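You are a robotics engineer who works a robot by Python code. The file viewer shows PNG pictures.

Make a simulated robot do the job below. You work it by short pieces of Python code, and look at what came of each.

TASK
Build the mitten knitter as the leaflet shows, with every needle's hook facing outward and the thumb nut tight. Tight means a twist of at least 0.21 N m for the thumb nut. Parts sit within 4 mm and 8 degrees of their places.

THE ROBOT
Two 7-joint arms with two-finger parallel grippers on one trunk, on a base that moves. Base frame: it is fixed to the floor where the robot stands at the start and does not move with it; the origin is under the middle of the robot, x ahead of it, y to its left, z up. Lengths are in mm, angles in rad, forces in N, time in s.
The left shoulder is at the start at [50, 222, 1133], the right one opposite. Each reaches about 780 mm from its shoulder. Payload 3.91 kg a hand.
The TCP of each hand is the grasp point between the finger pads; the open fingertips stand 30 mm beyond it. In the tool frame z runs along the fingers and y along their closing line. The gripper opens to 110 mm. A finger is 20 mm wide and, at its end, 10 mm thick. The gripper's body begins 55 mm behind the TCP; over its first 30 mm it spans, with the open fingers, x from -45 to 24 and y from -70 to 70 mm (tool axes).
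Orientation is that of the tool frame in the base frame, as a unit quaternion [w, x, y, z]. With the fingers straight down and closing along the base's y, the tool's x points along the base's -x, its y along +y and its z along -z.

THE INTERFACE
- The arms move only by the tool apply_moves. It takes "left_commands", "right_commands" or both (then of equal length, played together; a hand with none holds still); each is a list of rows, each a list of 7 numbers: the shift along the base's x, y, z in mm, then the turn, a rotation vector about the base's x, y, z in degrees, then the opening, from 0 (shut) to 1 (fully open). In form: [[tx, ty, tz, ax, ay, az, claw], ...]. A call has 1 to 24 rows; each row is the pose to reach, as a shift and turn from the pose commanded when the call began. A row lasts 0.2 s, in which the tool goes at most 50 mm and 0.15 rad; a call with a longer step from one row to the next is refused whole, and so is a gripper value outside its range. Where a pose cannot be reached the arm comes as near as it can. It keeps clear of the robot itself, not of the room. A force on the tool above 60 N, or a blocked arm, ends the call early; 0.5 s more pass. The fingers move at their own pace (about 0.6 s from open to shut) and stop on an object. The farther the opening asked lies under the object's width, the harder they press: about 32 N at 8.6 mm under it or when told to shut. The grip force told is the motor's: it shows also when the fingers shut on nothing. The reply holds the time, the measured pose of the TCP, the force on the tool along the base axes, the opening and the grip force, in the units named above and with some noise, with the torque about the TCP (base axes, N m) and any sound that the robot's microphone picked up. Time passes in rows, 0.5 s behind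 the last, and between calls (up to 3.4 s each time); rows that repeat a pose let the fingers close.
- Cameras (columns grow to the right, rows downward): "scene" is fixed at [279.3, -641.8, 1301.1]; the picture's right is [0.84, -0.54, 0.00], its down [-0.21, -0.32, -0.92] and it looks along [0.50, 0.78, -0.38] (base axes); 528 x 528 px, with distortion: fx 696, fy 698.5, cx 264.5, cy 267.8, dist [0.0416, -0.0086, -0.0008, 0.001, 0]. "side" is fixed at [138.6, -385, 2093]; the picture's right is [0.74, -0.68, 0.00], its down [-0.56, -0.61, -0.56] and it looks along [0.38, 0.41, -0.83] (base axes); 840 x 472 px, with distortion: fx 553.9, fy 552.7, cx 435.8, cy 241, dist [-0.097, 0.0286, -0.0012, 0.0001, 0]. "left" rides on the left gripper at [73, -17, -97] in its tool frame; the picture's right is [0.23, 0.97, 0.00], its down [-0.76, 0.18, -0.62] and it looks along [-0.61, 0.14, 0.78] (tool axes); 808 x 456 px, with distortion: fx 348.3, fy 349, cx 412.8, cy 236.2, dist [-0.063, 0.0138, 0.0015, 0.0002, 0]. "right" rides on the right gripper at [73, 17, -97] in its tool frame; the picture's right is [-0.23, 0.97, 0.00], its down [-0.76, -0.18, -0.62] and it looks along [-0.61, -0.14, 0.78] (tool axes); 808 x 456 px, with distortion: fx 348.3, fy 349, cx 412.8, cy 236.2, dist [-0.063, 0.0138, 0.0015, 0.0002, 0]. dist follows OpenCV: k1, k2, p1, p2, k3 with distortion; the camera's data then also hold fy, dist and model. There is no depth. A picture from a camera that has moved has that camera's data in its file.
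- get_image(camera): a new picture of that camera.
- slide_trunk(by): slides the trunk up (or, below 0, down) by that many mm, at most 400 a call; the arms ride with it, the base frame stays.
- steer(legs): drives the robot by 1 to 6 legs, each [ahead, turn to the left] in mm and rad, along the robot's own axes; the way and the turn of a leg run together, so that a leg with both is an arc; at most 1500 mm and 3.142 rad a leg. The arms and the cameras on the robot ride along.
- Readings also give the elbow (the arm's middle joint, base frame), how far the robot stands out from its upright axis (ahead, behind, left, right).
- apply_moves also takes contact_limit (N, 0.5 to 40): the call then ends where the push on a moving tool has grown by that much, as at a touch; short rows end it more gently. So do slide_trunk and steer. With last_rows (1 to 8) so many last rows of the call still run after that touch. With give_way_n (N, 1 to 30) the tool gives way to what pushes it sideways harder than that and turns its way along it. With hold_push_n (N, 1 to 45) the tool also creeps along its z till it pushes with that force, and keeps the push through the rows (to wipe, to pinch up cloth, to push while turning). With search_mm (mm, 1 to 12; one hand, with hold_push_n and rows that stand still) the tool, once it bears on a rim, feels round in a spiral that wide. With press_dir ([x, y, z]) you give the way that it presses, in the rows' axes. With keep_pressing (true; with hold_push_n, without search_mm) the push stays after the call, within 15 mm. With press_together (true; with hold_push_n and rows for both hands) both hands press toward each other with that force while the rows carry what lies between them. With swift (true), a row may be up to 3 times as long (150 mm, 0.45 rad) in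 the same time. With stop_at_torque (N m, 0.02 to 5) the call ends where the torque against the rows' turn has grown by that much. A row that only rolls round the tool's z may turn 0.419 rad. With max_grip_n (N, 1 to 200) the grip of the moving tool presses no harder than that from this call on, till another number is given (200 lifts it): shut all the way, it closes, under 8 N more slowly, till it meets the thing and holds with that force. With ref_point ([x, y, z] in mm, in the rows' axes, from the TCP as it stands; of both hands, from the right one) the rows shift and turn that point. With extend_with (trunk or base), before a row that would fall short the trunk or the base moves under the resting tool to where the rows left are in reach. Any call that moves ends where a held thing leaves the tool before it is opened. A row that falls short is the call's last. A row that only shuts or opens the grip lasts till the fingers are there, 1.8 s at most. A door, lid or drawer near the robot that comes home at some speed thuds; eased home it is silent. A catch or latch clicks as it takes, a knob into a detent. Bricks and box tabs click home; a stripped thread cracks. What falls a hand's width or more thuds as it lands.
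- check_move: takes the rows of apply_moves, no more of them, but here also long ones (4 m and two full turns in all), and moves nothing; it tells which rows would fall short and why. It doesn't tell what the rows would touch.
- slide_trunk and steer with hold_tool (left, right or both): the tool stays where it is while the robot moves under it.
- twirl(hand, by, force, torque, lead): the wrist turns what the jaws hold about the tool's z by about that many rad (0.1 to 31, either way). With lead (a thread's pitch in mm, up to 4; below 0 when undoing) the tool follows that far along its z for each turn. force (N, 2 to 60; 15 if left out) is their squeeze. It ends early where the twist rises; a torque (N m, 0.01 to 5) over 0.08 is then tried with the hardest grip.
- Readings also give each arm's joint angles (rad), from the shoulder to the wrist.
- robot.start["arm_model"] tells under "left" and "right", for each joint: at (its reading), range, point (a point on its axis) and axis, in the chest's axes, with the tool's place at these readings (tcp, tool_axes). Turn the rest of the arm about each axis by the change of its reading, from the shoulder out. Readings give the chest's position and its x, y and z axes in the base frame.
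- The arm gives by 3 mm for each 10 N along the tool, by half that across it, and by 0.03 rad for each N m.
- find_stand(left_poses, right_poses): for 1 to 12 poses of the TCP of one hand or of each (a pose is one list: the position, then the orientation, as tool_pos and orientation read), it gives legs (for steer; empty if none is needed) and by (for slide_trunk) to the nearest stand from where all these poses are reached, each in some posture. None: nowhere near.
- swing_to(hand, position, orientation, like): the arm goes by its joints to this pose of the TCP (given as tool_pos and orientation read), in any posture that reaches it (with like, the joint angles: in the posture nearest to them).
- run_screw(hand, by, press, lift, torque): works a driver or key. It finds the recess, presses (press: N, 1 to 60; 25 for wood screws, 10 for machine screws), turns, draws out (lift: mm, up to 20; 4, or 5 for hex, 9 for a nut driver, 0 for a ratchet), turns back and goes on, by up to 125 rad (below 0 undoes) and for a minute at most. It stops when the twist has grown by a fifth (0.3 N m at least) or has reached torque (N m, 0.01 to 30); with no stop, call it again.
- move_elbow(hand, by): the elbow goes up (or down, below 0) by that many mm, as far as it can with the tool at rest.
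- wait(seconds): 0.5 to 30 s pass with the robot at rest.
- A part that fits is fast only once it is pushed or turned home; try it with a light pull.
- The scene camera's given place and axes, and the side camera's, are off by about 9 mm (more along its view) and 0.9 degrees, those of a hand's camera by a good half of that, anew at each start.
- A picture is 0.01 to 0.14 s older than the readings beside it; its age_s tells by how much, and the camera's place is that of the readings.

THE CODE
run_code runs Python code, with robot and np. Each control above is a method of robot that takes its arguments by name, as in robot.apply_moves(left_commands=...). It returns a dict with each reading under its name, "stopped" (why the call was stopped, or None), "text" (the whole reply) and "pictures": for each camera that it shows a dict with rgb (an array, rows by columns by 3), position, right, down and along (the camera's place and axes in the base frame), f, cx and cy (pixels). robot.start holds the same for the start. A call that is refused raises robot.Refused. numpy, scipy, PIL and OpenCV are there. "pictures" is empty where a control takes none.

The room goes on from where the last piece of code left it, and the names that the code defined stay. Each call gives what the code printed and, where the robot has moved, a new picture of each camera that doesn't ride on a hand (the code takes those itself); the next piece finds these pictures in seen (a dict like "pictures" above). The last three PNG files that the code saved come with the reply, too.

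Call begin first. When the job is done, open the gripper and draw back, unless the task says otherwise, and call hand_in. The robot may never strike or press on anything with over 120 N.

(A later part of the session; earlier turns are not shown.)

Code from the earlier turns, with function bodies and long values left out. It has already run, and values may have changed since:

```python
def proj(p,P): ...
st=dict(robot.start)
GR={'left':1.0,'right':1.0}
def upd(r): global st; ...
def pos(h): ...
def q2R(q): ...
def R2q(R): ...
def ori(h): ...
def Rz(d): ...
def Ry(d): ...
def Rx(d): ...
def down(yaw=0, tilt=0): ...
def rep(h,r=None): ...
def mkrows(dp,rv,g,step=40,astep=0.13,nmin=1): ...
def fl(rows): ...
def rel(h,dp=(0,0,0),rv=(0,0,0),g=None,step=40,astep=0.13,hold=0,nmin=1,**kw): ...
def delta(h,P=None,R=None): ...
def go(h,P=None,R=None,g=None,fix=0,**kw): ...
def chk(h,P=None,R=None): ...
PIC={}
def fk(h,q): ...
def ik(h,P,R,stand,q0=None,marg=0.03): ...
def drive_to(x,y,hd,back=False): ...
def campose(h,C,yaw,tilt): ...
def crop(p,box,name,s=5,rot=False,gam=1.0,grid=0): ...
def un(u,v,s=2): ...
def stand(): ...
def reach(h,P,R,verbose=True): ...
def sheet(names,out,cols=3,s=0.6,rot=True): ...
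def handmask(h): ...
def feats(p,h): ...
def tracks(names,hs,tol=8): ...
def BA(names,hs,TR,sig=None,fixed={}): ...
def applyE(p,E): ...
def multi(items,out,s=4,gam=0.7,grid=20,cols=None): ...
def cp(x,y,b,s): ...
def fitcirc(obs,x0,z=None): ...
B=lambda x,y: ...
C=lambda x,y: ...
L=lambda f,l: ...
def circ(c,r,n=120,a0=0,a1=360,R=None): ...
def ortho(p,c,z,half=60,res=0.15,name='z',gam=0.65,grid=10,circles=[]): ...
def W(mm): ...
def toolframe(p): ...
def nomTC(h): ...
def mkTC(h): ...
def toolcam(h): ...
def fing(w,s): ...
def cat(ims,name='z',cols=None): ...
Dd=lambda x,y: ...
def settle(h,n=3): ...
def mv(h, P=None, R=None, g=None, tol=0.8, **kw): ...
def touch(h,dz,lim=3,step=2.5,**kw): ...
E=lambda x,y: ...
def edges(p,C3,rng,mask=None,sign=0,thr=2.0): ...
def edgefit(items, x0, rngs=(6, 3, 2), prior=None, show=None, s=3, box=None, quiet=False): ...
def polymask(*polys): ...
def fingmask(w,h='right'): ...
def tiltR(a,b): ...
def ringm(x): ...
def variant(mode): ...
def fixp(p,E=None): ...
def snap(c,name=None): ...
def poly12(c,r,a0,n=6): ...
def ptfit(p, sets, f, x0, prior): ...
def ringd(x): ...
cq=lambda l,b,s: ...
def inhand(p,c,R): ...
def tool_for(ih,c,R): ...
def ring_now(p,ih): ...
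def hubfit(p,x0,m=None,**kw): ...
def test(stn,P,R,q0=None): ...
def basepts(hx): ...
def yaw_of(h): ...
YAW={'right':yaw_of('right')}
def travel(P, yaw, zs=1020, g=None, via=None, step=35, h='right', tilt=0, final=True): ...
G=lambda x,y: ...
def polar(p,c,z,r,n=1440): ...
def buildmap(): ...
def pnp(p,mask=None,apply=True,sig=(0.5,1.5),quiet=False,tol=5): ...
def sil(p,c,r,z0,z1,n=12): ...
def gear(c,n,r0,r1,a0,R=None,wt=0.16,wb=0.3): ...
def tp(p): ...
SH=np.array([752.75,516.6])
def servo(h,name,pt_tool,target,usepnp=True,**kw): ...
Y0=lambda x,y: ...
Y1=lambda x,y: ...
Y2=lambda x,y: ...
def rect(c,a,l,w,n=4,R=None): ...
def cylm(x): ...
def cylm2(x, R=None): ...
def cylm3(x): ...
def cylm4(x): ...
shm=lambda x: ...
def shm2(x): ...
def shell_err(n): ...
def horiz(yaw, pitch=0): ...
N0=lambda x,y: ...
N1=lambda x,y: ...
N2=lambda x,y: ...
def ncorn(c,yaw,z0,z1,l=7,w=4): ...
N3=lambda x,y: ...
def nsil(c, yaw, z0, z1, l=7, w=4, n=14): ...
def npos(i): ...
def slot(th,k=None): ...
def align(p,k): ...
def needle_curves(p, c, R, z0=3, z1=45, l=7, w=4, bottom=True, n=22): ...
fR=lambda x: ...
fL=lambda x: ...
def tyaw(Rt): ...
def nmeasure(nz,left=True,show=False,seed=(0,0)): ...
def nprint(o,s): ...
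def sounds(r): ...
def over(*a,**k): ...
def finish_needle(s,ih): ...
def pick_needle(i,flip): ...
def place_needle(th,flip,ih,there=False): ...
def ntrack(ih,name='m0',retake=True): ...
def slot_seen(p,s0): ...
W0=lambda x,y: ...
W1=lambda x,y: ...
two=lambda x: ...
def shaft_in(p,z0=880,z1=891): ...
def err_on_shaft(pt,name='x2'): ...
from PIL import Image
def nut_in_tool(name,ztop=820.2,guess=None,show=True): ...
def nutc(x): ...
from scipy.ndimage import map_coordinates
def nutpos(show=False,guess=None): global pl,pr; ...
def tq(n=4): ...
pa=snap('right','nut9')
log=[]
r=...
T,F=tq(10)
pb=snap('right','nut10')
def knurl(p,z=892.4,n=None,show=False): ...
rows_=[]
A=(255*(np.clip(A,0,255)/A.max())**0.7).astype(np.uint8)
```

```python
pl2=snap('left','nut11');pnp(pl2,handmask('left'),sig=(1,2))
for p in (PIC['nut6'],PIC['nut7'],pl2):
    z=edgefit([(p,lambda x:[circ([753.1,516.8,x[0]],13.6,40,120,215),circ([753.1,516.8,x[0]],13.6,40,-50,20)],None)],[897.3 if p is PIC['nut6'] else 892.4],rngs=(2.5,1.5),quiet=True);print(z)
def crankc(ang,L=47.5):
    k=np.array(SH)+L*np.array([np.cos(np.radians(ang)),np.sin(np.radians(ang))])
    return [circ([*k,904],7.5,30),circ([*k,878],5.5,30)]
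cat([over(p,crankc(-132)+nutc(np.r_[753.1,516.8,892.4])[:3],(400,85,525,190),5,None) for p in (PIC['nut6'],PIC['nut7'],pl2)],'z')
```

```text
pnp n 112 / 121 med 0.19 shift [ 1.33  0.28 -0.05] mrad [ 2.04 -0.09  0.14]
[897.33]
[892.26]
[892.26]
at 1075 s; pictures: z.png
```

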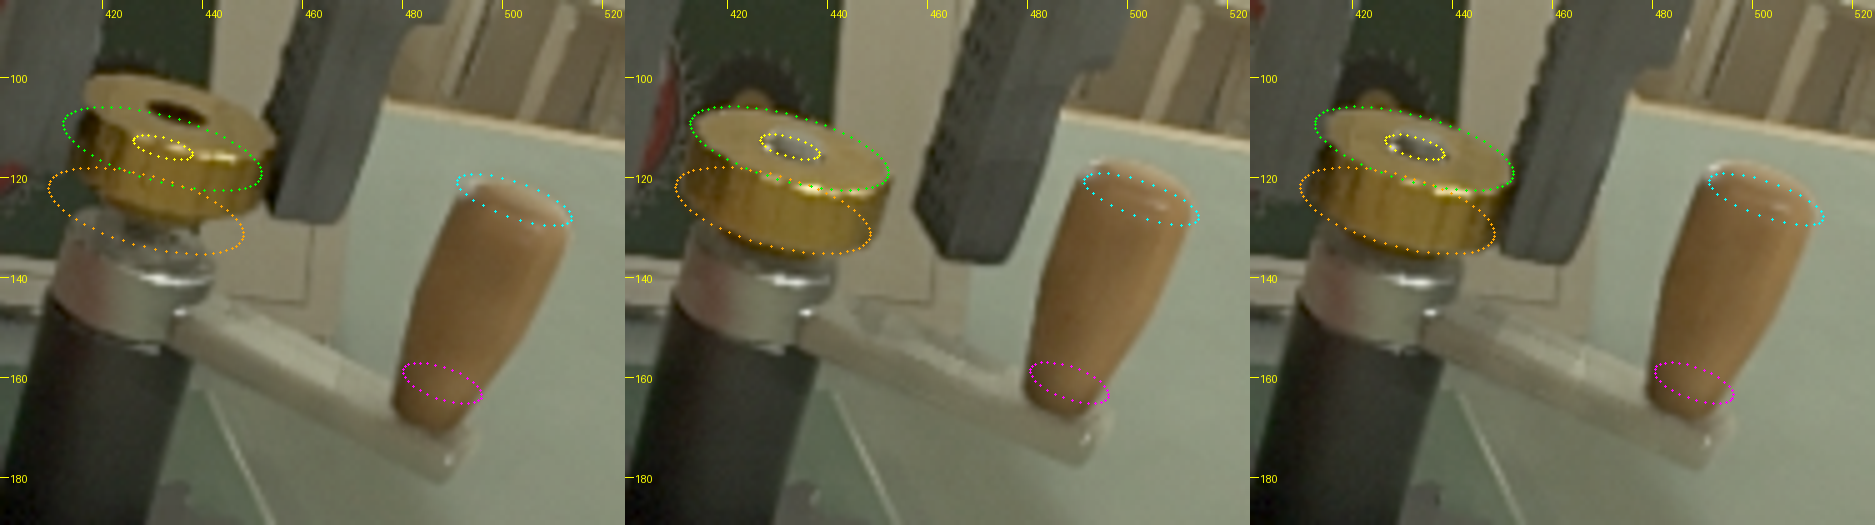

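```python
for i in range(14):
    r=upd(robot.apply_moves(right_commands=fl([[0,0,0,0,0,-a,0] for a in (1,2,3,4,4)]),stop_at_torque=0.25));sounds(r)
    s=r['stopped'];T0=st['right_torque'][2]
    T,F=tq(2);print(i,s and s[:50],round(yaw_of('right'),2),T0,T,F)
    if T[2]>0.27 or s:break
print(r['text'][-600:])
```

```text
0 None 159.6 0.13 [0.03 0.01 0.11] [ 0.41  0.11 -0.07]
1 None 155.4 0.08 [-0.01 -0.01  0.09] [ 0.21 -0.32  0.12]
2 None 151.76 0.15 [0.02 0.04 0.07] [ 0.22 -0.11  0.11]
3 None 147.48 0.08 [0.01 0.01 0.09] [-0.11  0.15 -0.03]
4 None 143.74 0.16 [ 0.01 -0.01  0.09] [ 0.01 -0.13  0.36]
5 None 139.76 0.12 [0.02 0.01 0.12] [-1.42 -0.06 -2.9 ]
6 None 135.84 0.16 [-0.04  0.    0.1 ] [-0.67 -0.22 -0.32]
7 None 131.84 0.23 [-0.01 -0.06  0.13] [-2.43 -2.83 -0.76]
8 None 127.28 0.28 [-0.1   0.15  0.11] [-1.86 -1.86 -1.68]
9 None 123.79 0.13 [-0.   -0.02  0.11] [-0.46  0.12 -0.23]
10 stopped in row 3 (right hand): the torque grew by  122.77 0.0 [-0.01 -0.04  0.02] [ 0.03 -0.71  0.04]
ue: [0.01, 0.0, 0.0]
right_gripper_width: 25.9
right_gripper_force: 31.7
right_joint angles: [1.075, 0.813, -0.939, 1.381, -1.948, 1.733, 2.48]
right_elbow: [709.1, 229.7, 1060.0]
right joints allow a turn about the tool's z of: [0.524, -5.411]
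trunk travel left (down, up): [-395.0, 88.0]
robot x, y, heading: [219.5, 228.6, 1.055]
stands out: [575.0, 293.0, 309.0, 498.0]
chest position: [215.5, 228.0, 1152.3]
chest axes: [[0.4947, 0.8691, 0.0], [-0.8691, 0.4947, 0.0], [0.0, 0.0, 1.0]]
stopped in row 3 (right hand): the torque grew by the amount asked; the commanded pose is now the measured one
at 1106 s; pictures: scene, side
```

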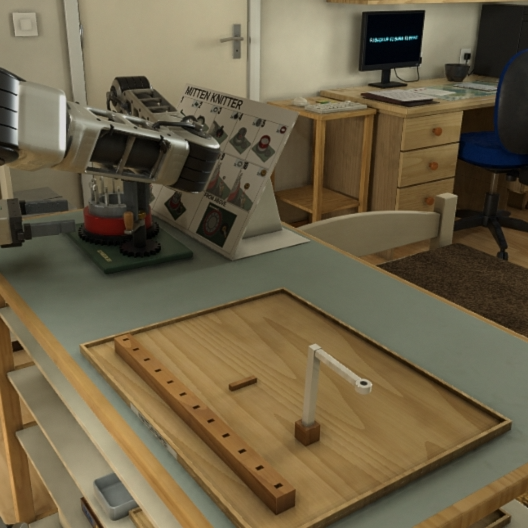

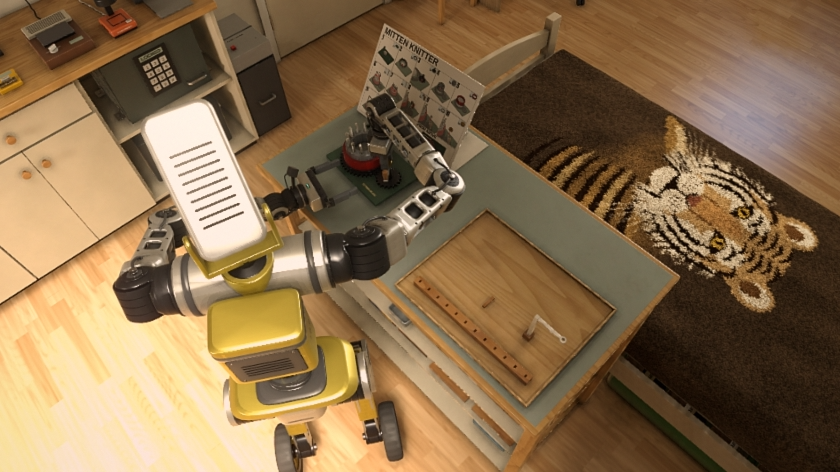

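```python
r=rel('right',g=W(37),hold=3);print(st['right_gripper_width'])
for k in range(2):
    r=rel('right',(0,0,0),(0,0,np.radians(100)),hold=2,contact_limit=5);print(r['stopped'],yaw_of('right'))
    assert not r['stopped']
YAW['right']=yaw_of('right')
p=snap('right','nut12');t,Rt=toolframe(p)
c=edgefit([(p,lambda x:[circ([x[0],x[1],892.3],4.17,36)],None)],t[:2],rngs=(4,2,1.5),quiet=True)
ct=Rt.inv().apply(np.r_[c,892.3]-t);print(c,t,ct,Rt.apply([0,0,1]).round(4).tolist())
over(p,two([*c,892.3,14,4.17]),(340,120,490,240),6,'z')
```

```text
36.6
None -137.0784534421356
None -36.727274768144326
[752.98 516.54] [753.41 516.36 912.36] [ 0.76  0.03 20.05] [0.0082, -0.0146, -0.9999]
box (340, 120, 490, 240) s 6
at 1115 s; pictures: scene, side, z.png
```

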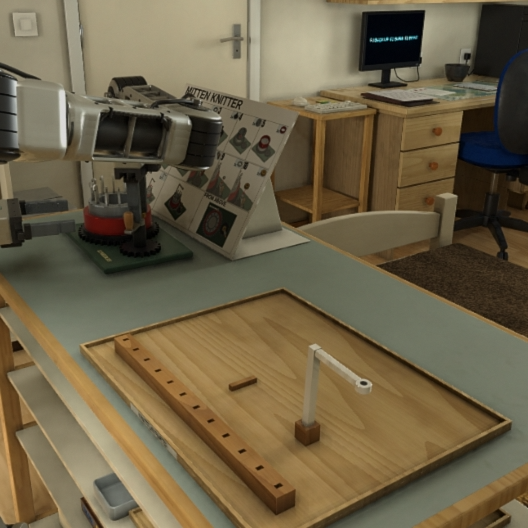

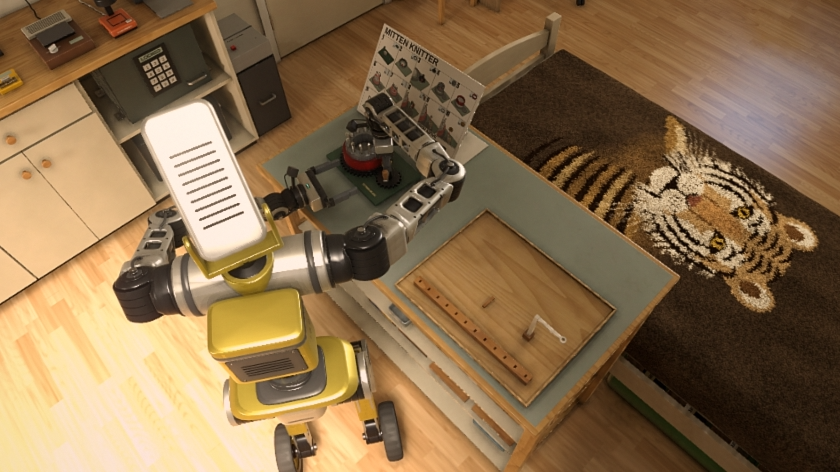

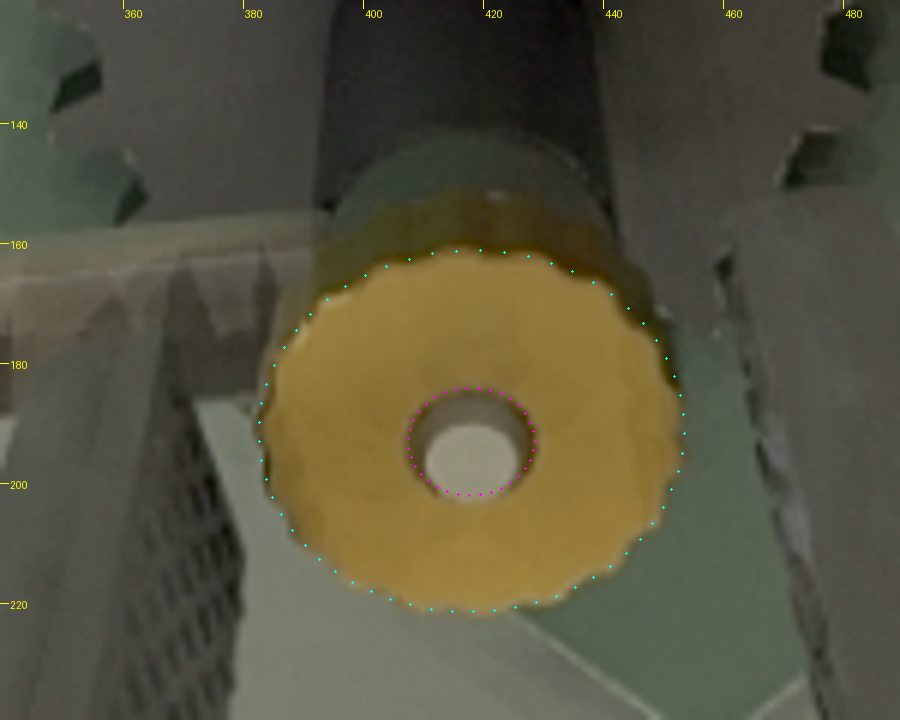

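```python
d=np.r_[c,912.8]-t
r=rel('right',d,(down(-37)*Rt.inv()).as_rotvec(),hold=3)
p=snap('right','nut12');t,Rt=toolframe(p)
c=edgefit([(p,lambda x:[circ([x[0],x[1],892.3],4.17,36)],None)],t[:2],rngs=(4,2,1.5),quiet=True)
ct=Rt.inv().apply(np.r_[c,892.3]-t);print(c,t,ct,Rt.apply([0,0,1]).round(4).tolist())
r=rel('right',g=0,hold=6,max_grip_n=40);print(r['stopped'],st['right_gripper_width'],st['right_gripper_force'],tq())
pa=snap('right','nut9')
def creep(n,da=5,lim=0.24,stop=0.4):
    for i in range(n):
        r=upd(robot.apply_moves(right_commands=fl([[0,0,0,0,0,-a,0] for a in list(np.linspace(da/6,da,6))]),stop_at_torque=stop));sounds(r)
        s=r['stopped'];T0=st['right_torque'][2]
        T,F=tq(3);print(i,s and s[:50],round(yaw_of('right'),2),T0,T,F)
        if T[2]>lim or s:break
        if np.linalg.norm(F)>3: rel('right',F*np.array([.1,.1,.2]),hold=1)
creep(16)
pb=snap('right','nut10')
```

```text
[752.88 516.97] [752.74 516.95 912.51] [-0.12  0.1  20.21] [-0.0006, 0.0007, -1.0]
None 26.5 31.8 (array([ 0.01,  0.01, -0.01]), array([0.88, 0.74, 0.23]))
0 None -42.09 0.0 [-0.   -0.04 -0.02] [ 1.56 -2.43 -2.67]
1 None -47.03 -0.05 [ 0.02 -0.   -0.05] [-0.68 -0.29 -0.02]
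2 None -52.1 0.24 [ 0.   -0.02  0.08] [-0.32 -0.71  0.02]
3 None -56.97 0.32 [0.   0.   0.12] [1.18 2.42 0.18]
4 None -61.85 0.36 [-0.01  0.02  0.14] [1.37 2.6  0.02]
5 None -66.74 0.43 [ 0.03 -0.02  0.15] [ 1.32  3.17 -1.3 ]
6 None -71.93 0.12 [0.   0.01 0.11] [0.38 0.46 0.07]
7 None -76.77 0.44 [-0.   -0.    0.14] [0.69 0.19 2.58]
8 None -81.97 0.36 [0.01 0.01 0.14] [ 0.2   0.18 -0.43]
9 None -87.0 0.5 [0.   0.02 0.17] [-0.07  0.61  0.04]
10 None -92.27 0.52 [-0.02 -0.    0.16] [0.39 0.13 2.79]
11 None -96.81 0.41 [-0.01  0.    0.17] [0.54 0.53 2.81]
12 stopped in row 4 (right hand): the torque grew by  -98.35 0.02 [-0.01  0.   -0.01] [-0.31  0.16 -0.06]
at 1165 s; pictures: scene, side
```

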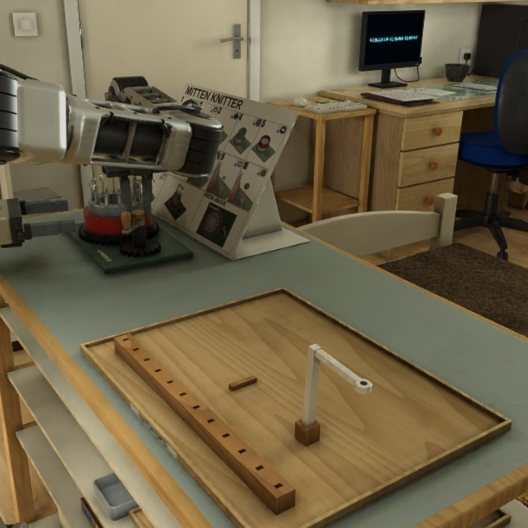

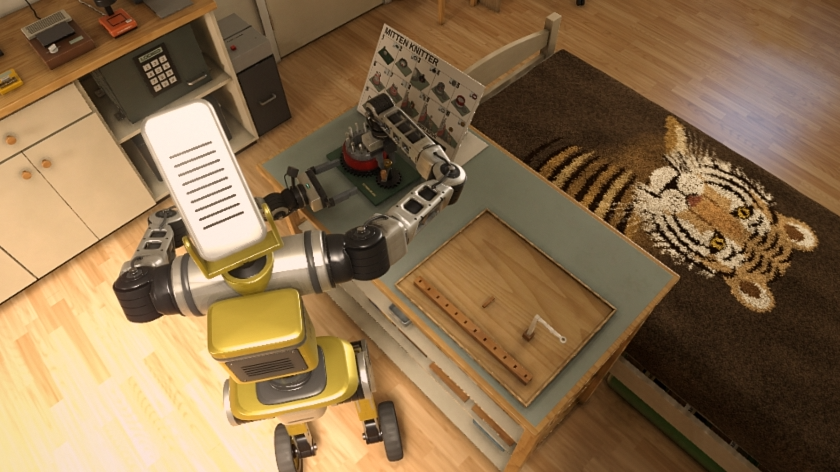

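```python
pl3=snap('left','nut13');pnp(pl3,handmask('left'),sig=(1,2))
cat([over(p,crankc(-132)+nutc(np.r_[753.1,516.8,892.4])[:3],(370,85,525,250),5,None) for p in (pl2,pl3)],'a')
cat([crop(pa,(280,40,560,260),None,3.4,gam=0.6),crop(pb,(280,40,560,260),None,3.4,gam=0.6)],'b')
print(st['right_gripper_width'])
rows_=[]
for p in (pa,pb):
    a,im,c=knurl(p);print(c,a[360]);rows_.append(im)
A=np.vstack(rows_);A=(255*(np.clip(A,0,255)/A.max())**0.7).astype(np.uint8)
Image.fromarray(A).resize((1803,510),Image.BICUBIC).save('z.png')
```

```text
pnp n 111 / 117 med 0.18 shift [ 1.4   0.21 -0.09] mrad [ 2.06 -0.13  0.39]
25.1
[752.9  516.98] 131.66384812869995
[752.45 517.2 ] 70.96805811674653
at 1165 s; pictures: a.png, b.png, z.png
```

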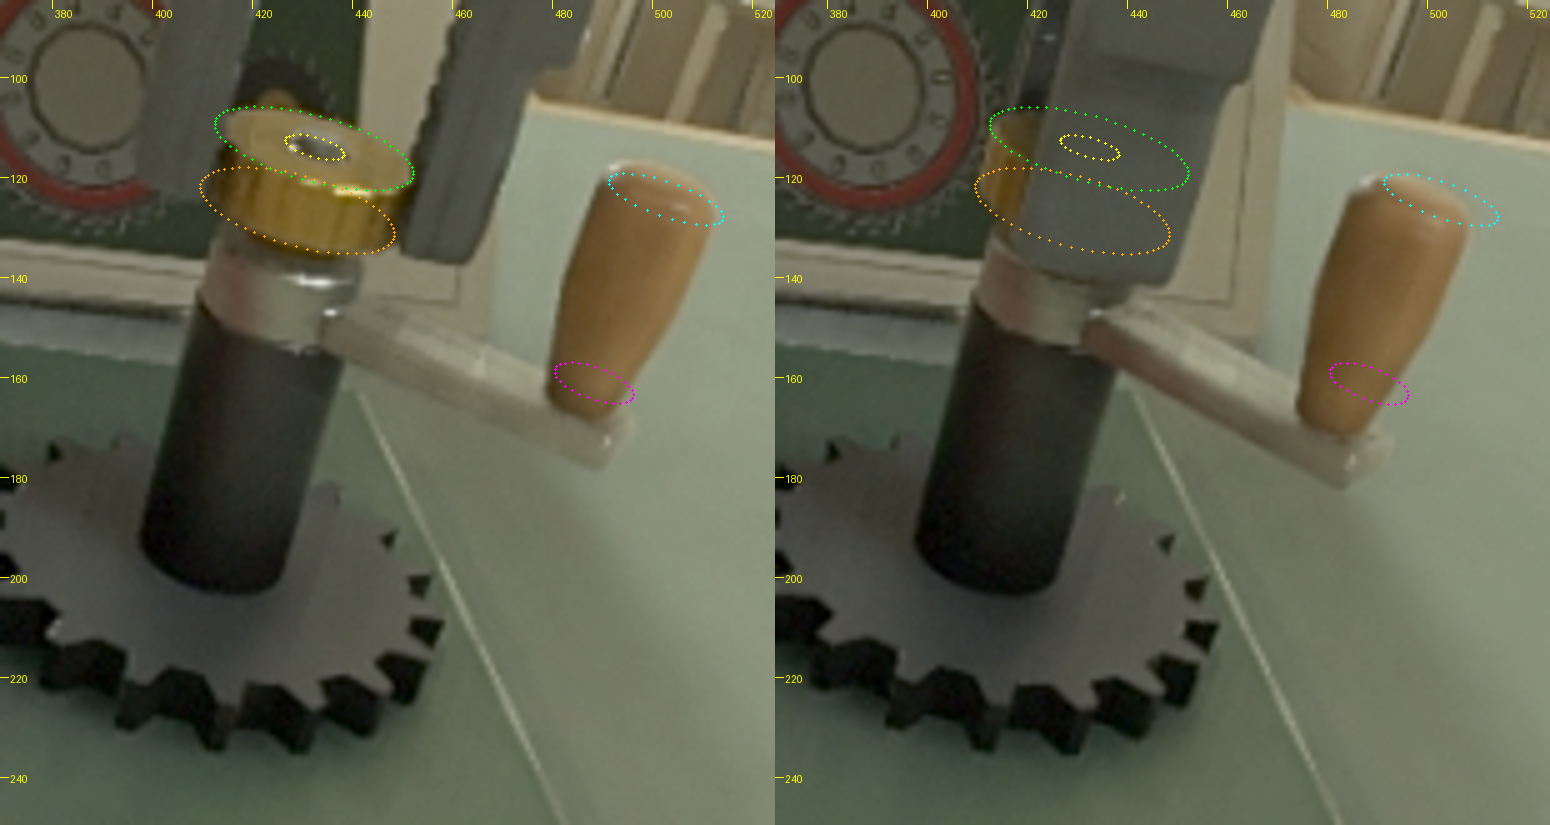

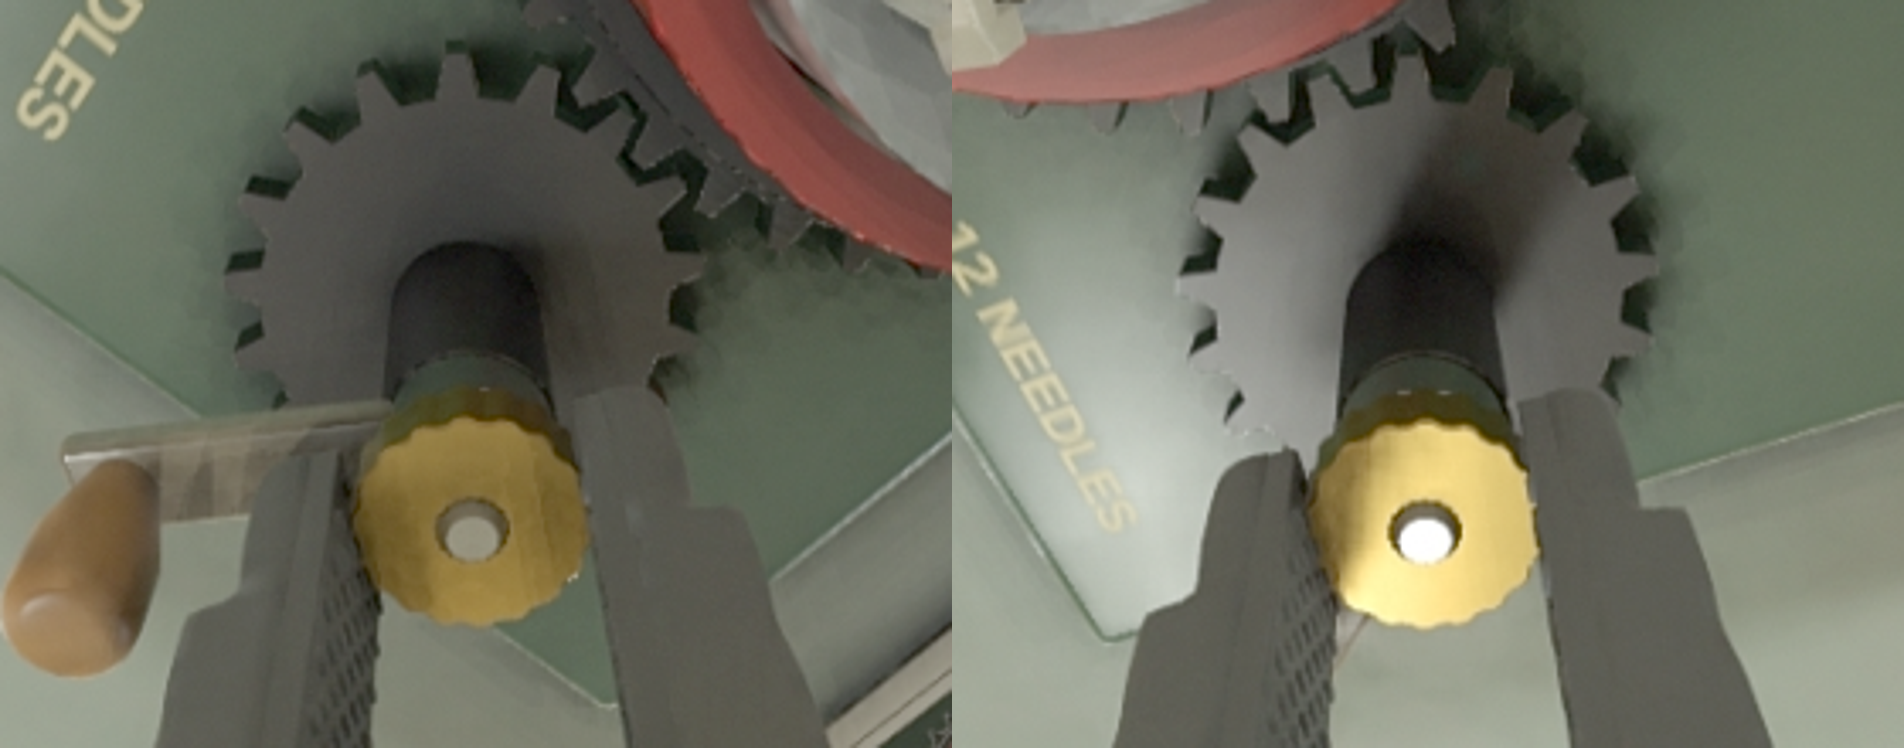

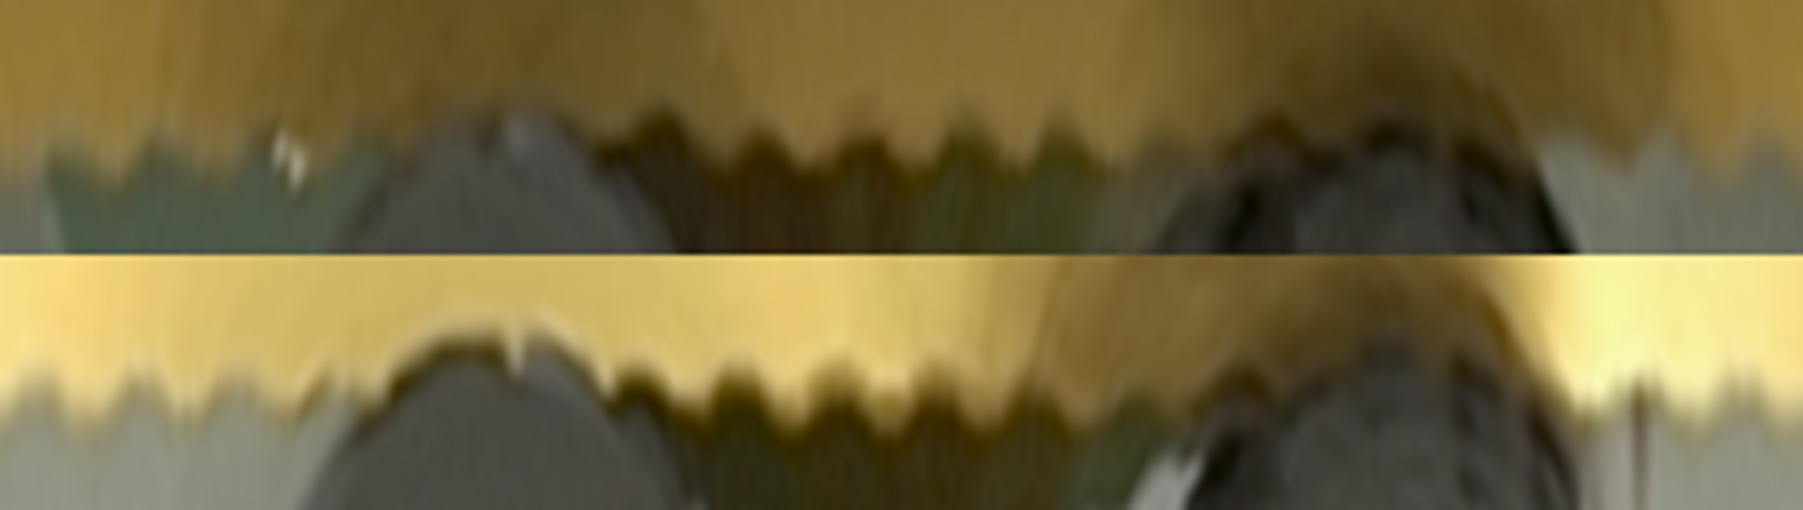

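```python
def armc(x,zt=876.5,w=6.0,L0=16,L1=38,c=None):
    c=np.array(SH if c is None else c);a=np.radians(x[0]);u=np.array([np.cos(a),np.sin(a)]);v=np.array([-u[1],u[0]])
    return [np.c_[c+np.linspace(L0,L1,12)[:,None]*u+s*w*v,np.full(12,zt)] for s in(1,-1)]
ims=[]
for k in('nut5','nut12','nut9'):
    p=PIC[k];c=edgefit([(p,lambda x:[circ([x[0],x[1],897.3 if k=='nut5' else 892.3],4.17,36)],None)],SH,rngs=(4,2,1.5),quiet=True)
    ims.append(over(p,armc([-132],L1=54,c=c)+armc([-142],L1=54,c=c),(270,90,470,250),3.2,None))
cat(ims,'a')
ims=[]
for k in ('w0','w1','w2','w3','w4','w5','x0','x1'):
    ims.append(crop(PIC[k],(0,0,808,456),None,0.58,gam=0.7))
A=Image.new('RGB',(ims[0].width*4,ims[0].height*2))
for i,m in enumerate(ims):A.paste(m,((i%4)*m.width,(i//4)*m.height))
A.save('b.png')
```

```text
at 1165 s; pictures: a.png, b.png
```

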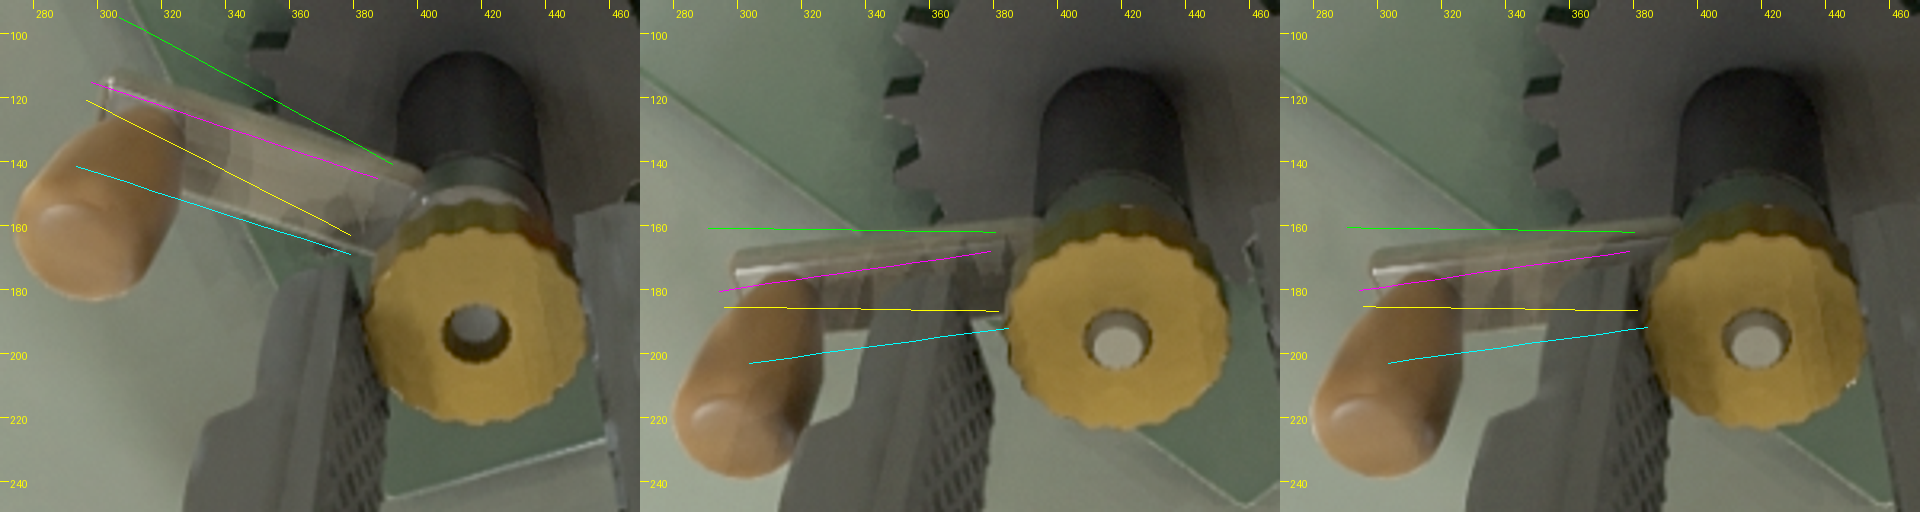

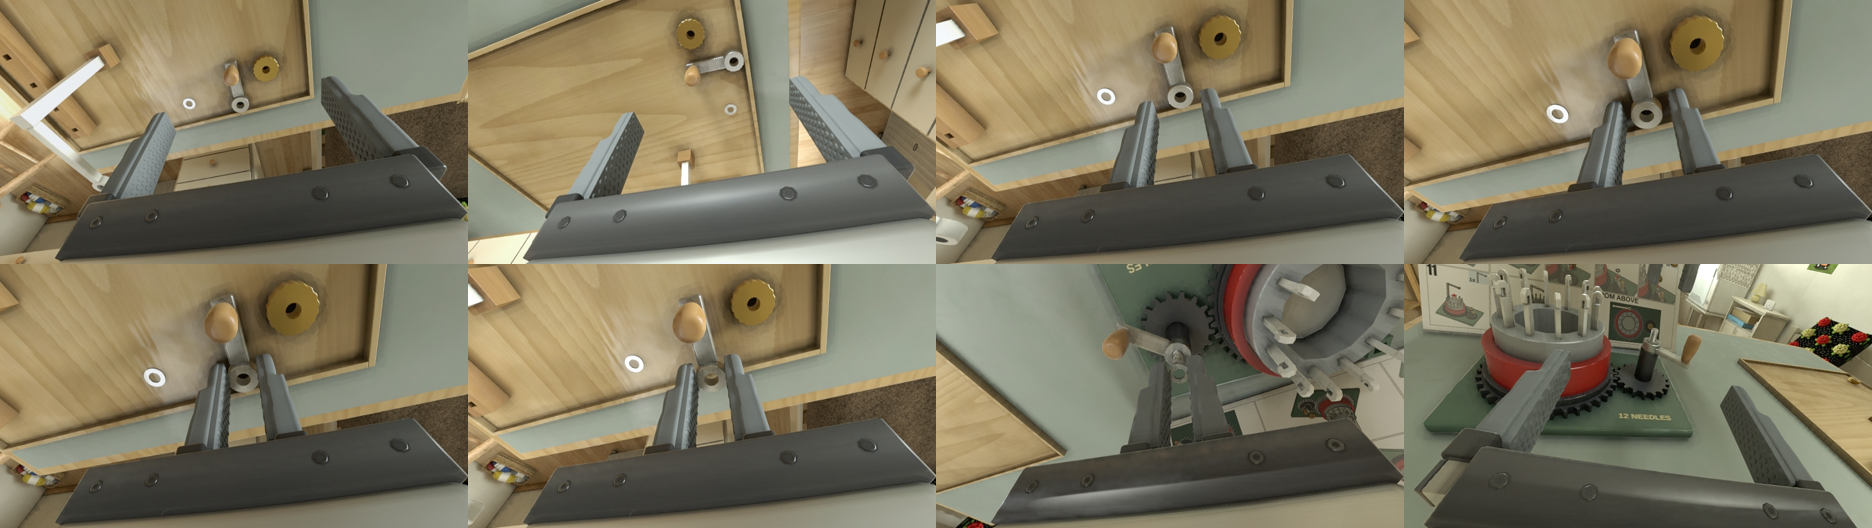

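```python
def knobang(p,a0=-140):
    # silhouette of the knob's shank, seen by the left camera
    def f(x):
        k=np.array([753.0,516.7])+x[1]*np.array([np.cos(np.radians(x[0])),np.sin(np.radians(x[0]))])
        return sil(p,k,x[2],894,902,10)+[circ([*k,x[3]],x[2]-2.2,16,-60,60)]
    return edgefit([(p,f,None)],[a0,47.5,8,908],rngs=(4,2.5,1.5),prior=(30,0.02,0.3,0.02),quiet=True),f
def phase(p):
    a,im,c=knurl(p);g=im[:,260:461].sum(2);g=g/np.median(g[:10],axis=0)
    s=g[20:36].mean(0);aa=a[260:461];s=s-np.polyval(np.polyfit(aa-aa[100],s,2),aa-aa[100])
    z=(s*np.hanning(201)*np.exp(1j*np.radians(18*(aa-aa[100])))).sum();return np.degrees(np.angle(z))/18
def lsnap():
    p=snap('left','nutL')
    for k in('position','right','down','along'):p[k]=pl3[k]
    return p
for p,a0 in((pl2,-132),(pl3,-143)):print(knobang(p,a0)[0])
print(phase(pa),phase(pb))
A0=knobang(pl3,-143)[0][0]
def step(da,stop=0.45,n=6):
    global A0
    r=upd(robot.apply_moves(right_commands=fl([[0,0,0,0,0,a,0] for a in list(np.linspace(da/n,da,n))]),stop_at_torque=stop));sounds(r)
    s=r['stopped'];T0=st['right_torque'][2];T,F=tq(3);A0=knobang(lsnap(),A0)[0][0]
    print(s and s[:18],'yaw',round(yaw_of('right'),2),'T0',T0,'T',T[2].round(3),'F',F,'w',st['right_gripper_width'],'crank',A0.round(1),'phase',phase(snap('right','nutR')).round(1))
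    if np.linalg.norm(F)>3: rel('right',F*np.array([.1,.1,.2]),hold=1)
    return r,T0,T[2]
for i in range(8):
    r,_,_=step(3 if i<3 else 5,0.6)
    if r['stopped']:break
```

```text
[-136.32   47.5     7.57  908.  ]
[-143.5    47.5     7.63  908.  ]
2.656713780350889 -2.542208048695498
None yaw -95.43 T0 -0.19 T -0.043 F [-1.52 -2.67  0.1 ] w 25.1 crank -143.9 phase -3.9
None yaw -92.43 T0 -0.23 T -0.07 F [ 1.92  2.79 -0.17] w 25.1 crank -142.4 phase -4.1
None yaw -89.19 T0 -0.22 T -0.053 F [ 0.55  0.13 -0.14] w 25.1 crank -142.6 phase -4.7
None yaw -84.41 T0 -0.28 T -0.05 F [ 0.25 -0.2  -0.13] w 25.4 crank -141.9 phase -4.4
None yaw -79.38 T0 -0.24 T -0.06 F [ 0.21 -0.01 -0.01] w 25.4 crank -141.4 phase -3.6
None yaw -74.15 T0 -0.27 T -0.053 F [-2.27  1.19  0.11] w 25.4 crank -141.0 phase -3.5
None yaw -69.38 T0 -0.24 T -0.043 F [0.04 0.25 0.43] w 25.4 crank -140.6 phase -3.9
None yaw -64.42 T0 -0.32 T -0.037 F [-1.89  1.36 -0.04] w 25.4 crank -140.1 phase -3.4
at 1192 s; pictures: scene, side
```

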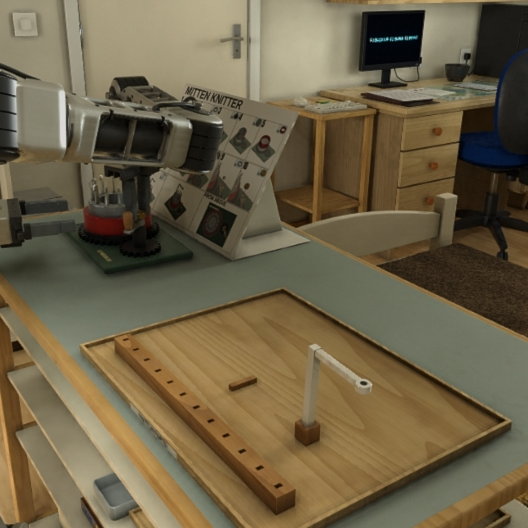

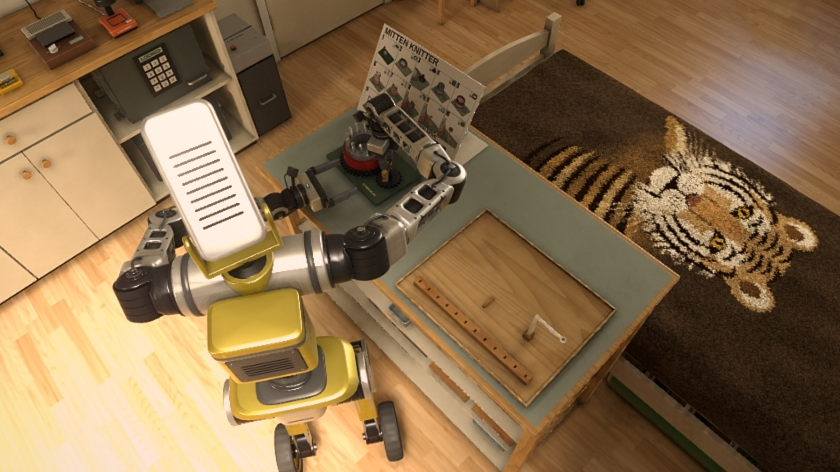

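```python
TH=70
r=rel('right',g=W(36),hold=3)
r=rel('right',(0,0,35),step=8,hold=1,contact_limit=5);print(r['stopped'])
YAW['right']=yaw_of('right')
kn=lambda a,L=47.5:np.array([753.0,516.7])+L*np.array([np.cos(np.radians(a)),np.sin(np.radians(a))])
r=travel([*kn(-139),948],-139,zs=948,g=W(28))
p=snap('right','kn0');t,Rt=toolframe(p)
c=edgefit([(p,lambda x:[circ([x[0],x[1],892.4],4.17,36),circ([x[0],x[1],892.4],13.6,60)],None)],[753,516.7],rngs=(4,2,1.5),quiet=True);print(c,t)
pl4=snap('left','kn1');pnp(pl4,handmask('left'),sig=(1,2));print(knobang(pl4,-140)[0])
over(p,armc([-139],L1=54,c=c)+two([*c,892.4,14,4.17])+[circ([*(kn(-139)-[753,516.7]+c),904],7.8,30)],(320,20,520,240),4.5,'z')
```

```text
None
[752.74 517.08] [718.29 486.87 949.21]
pnp n 117 / 123 med 0.2 shift [ 1.36  0.25 -0.02] mrad [ 1.89 -0.04  0.25]
[-139.95   47.5     7.6   908.  ]
box (320, 20, 520, 240) s 4.5
at 1198 s; pictures: scene, side, z.png
```

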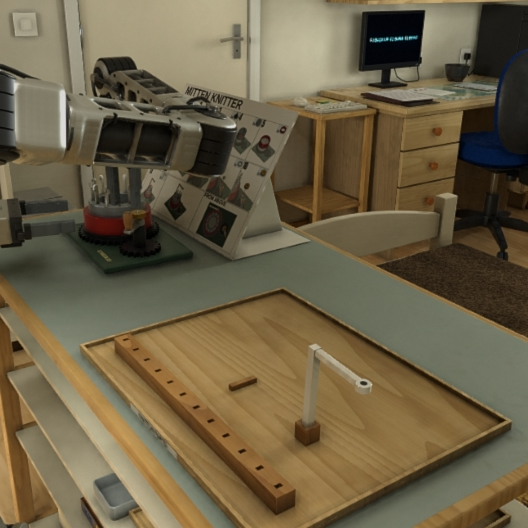

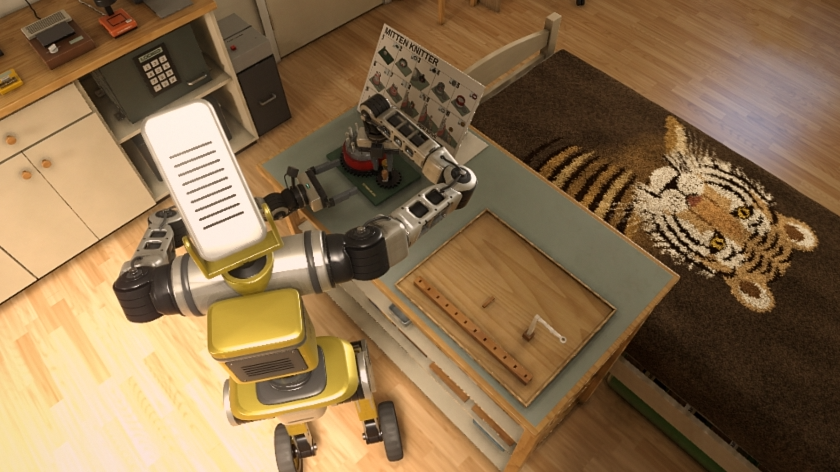

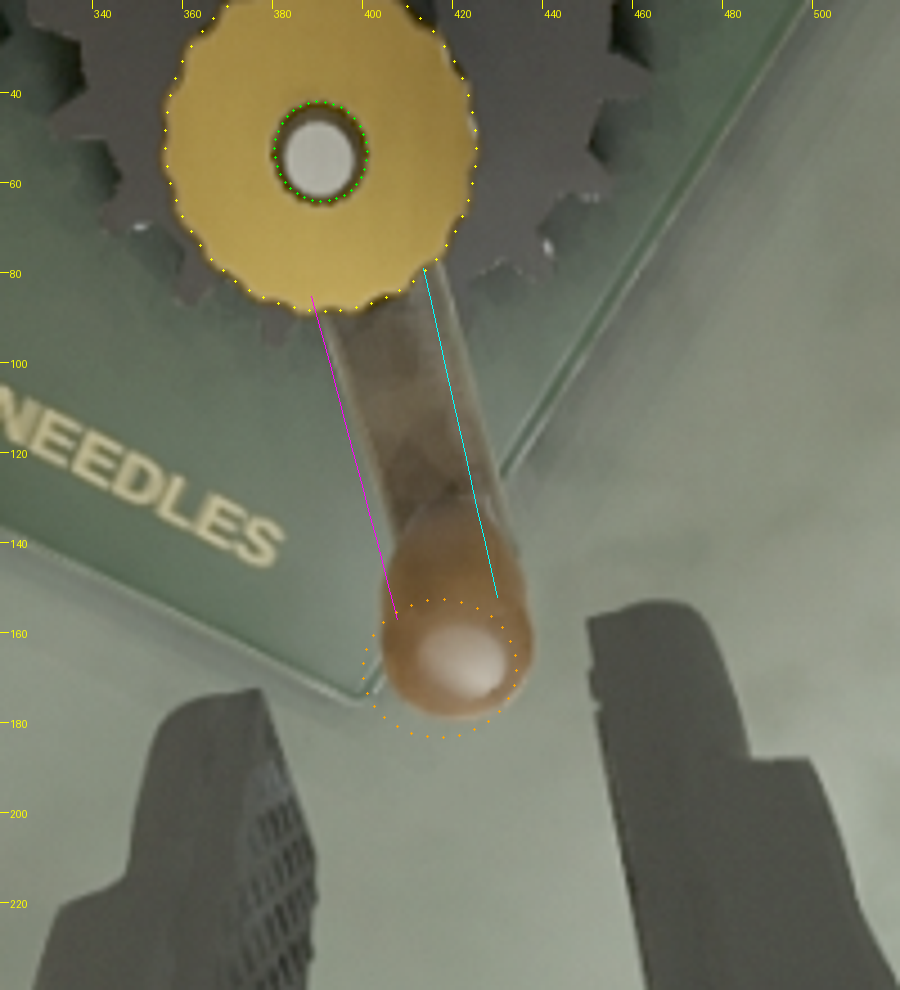

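```python
tg=np.array([np.cos(np.radians(-44)),np.sin(np.radians(-44)),0])
r=rel('right',np.r_[kn(-136.3,45.5)-t[:2],0]+tg*2,hold=1)
r=touch('right',-24,lim=3,step=4);print(r['stopped'],pos('right'))
assert not r['stopped']
A0=-140
for i in range(9):
    r=upd(robot.apply_moves(right_commands=fl([[*(tg*a),0,0,0,GR['right']] for a in (0.5,1,1.5)]),contact_limit=5));F0=np.array(st['right_wrist_force'])
    s=r['stopped'];T,F=tq(2);A0=knobang(lsnap(),A0)[0][0]
    print(s and s[:20],pos('right'),'F0',(F0@tg).round(2),'F',(F@tg).round(2),'crank',(A0+3.5).round(1))
    if s or abs(F@tg)>6 or A0+3.5>-129:break
```

```text
None [720.3 482.6 925. ]
None [722.4 483.  925.4] F0 -0.01 F -0.32 crank -137.8
None [723.8 480.7 926.6] F0 -0.91 F 0.12 crank -138.5
None [722.4 479.  925.8] F0 -0.92 F -2.33 crank -137.9
None [722.7 478.9 925.9] F0 -2.06 F -2.01 crank -138.0
None [724.9 478.5 925.5] F0 -4.13 F -3.75 crank -138.1
None [725.9 479.  925.3] F0 -6.75 F -5.81 crank -137.4
None [725.2 478.1 925.2] F0 -7.87 F -7.13 crank -137.0
at 1213 s; pictures: scene, side
```

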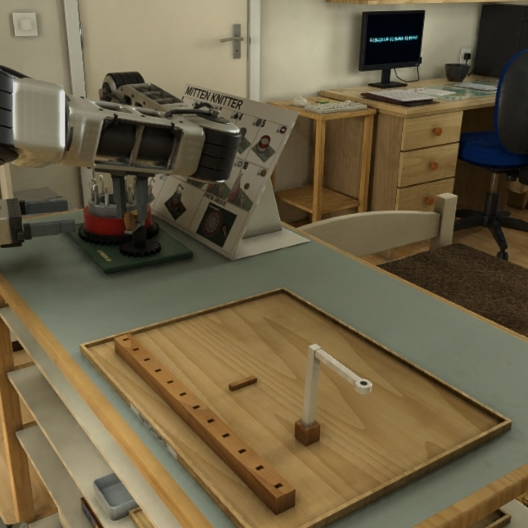

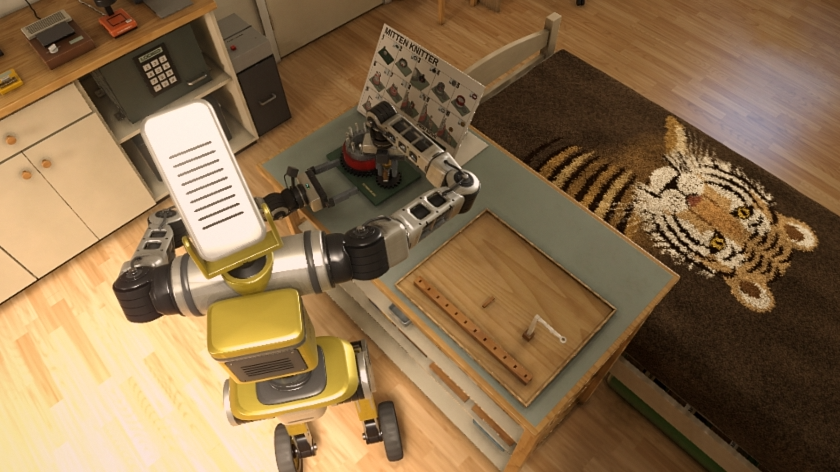

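```python
for i in range(3):
    r=upd(robot.wait(seconds=1));print((np.array(st['right_mean force'])@tg).round(2))
r=rel('right',-tg*6,step=2,hold=2);print(st['right_mean force'])
r=rel('right',(0,0,26),step=8,hold=2,contact_limit=4);print(r['stopped'])
p=snap('right','kn2');t,Rt=toolframe(p)
def crank_r(p,a0=-136):
    c=edgefit([(p,lambda x:[circ([x[0],x[1],892.4],4.17,36),circ([x[0],x[1],892.4],13.6,60)],None)],[753,516.7],rngs=(4,2,1.5),quiet=True)
    a=edgefit([(p,lambda x:armc(x,L0=17,L1=34,c=c,w=x[1]),None)],[a0,6],rngs=(4,2,1.5),prior=(30,0.3),quiet=True)
    return c,a
print(crank_r(PIC['kn0']),crank_r(p))
pl5=snap('left','kn3');pnp(pl5,handmask('left'),sig=(1,2))
a=np.abs(pl5['rgb'].astype(int)-pl4['rgb'].astype(int));Image.fromarray(np.clip(a*4,0,255).astype(np.uint8)).resize((1616,912)).save('a.png')
c,a=crank_r(p);over(p,armc(a,L1=54,c=c,w=a[1])+two([*c,892.4,14,4.17]),(320,20,520,240),4,'z')
```

```text
-6.92
-5.99
-5.96
[-0.04, 0.18, -0.19]
None
(array([752.74, 517.08]), array([-134.18,    6.51])) (array([753.27, 516.67]), array([-133.33,    6.35]))
pnp n 127 / 136 med 0.21 shift [ 1.33  0.21 -0.07] mrad [ 2.04 -0.15  0.29]
box (320, 20, 520, 240) s 4
at 1219 s; pictures: scene, side, a.png, z.png
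```

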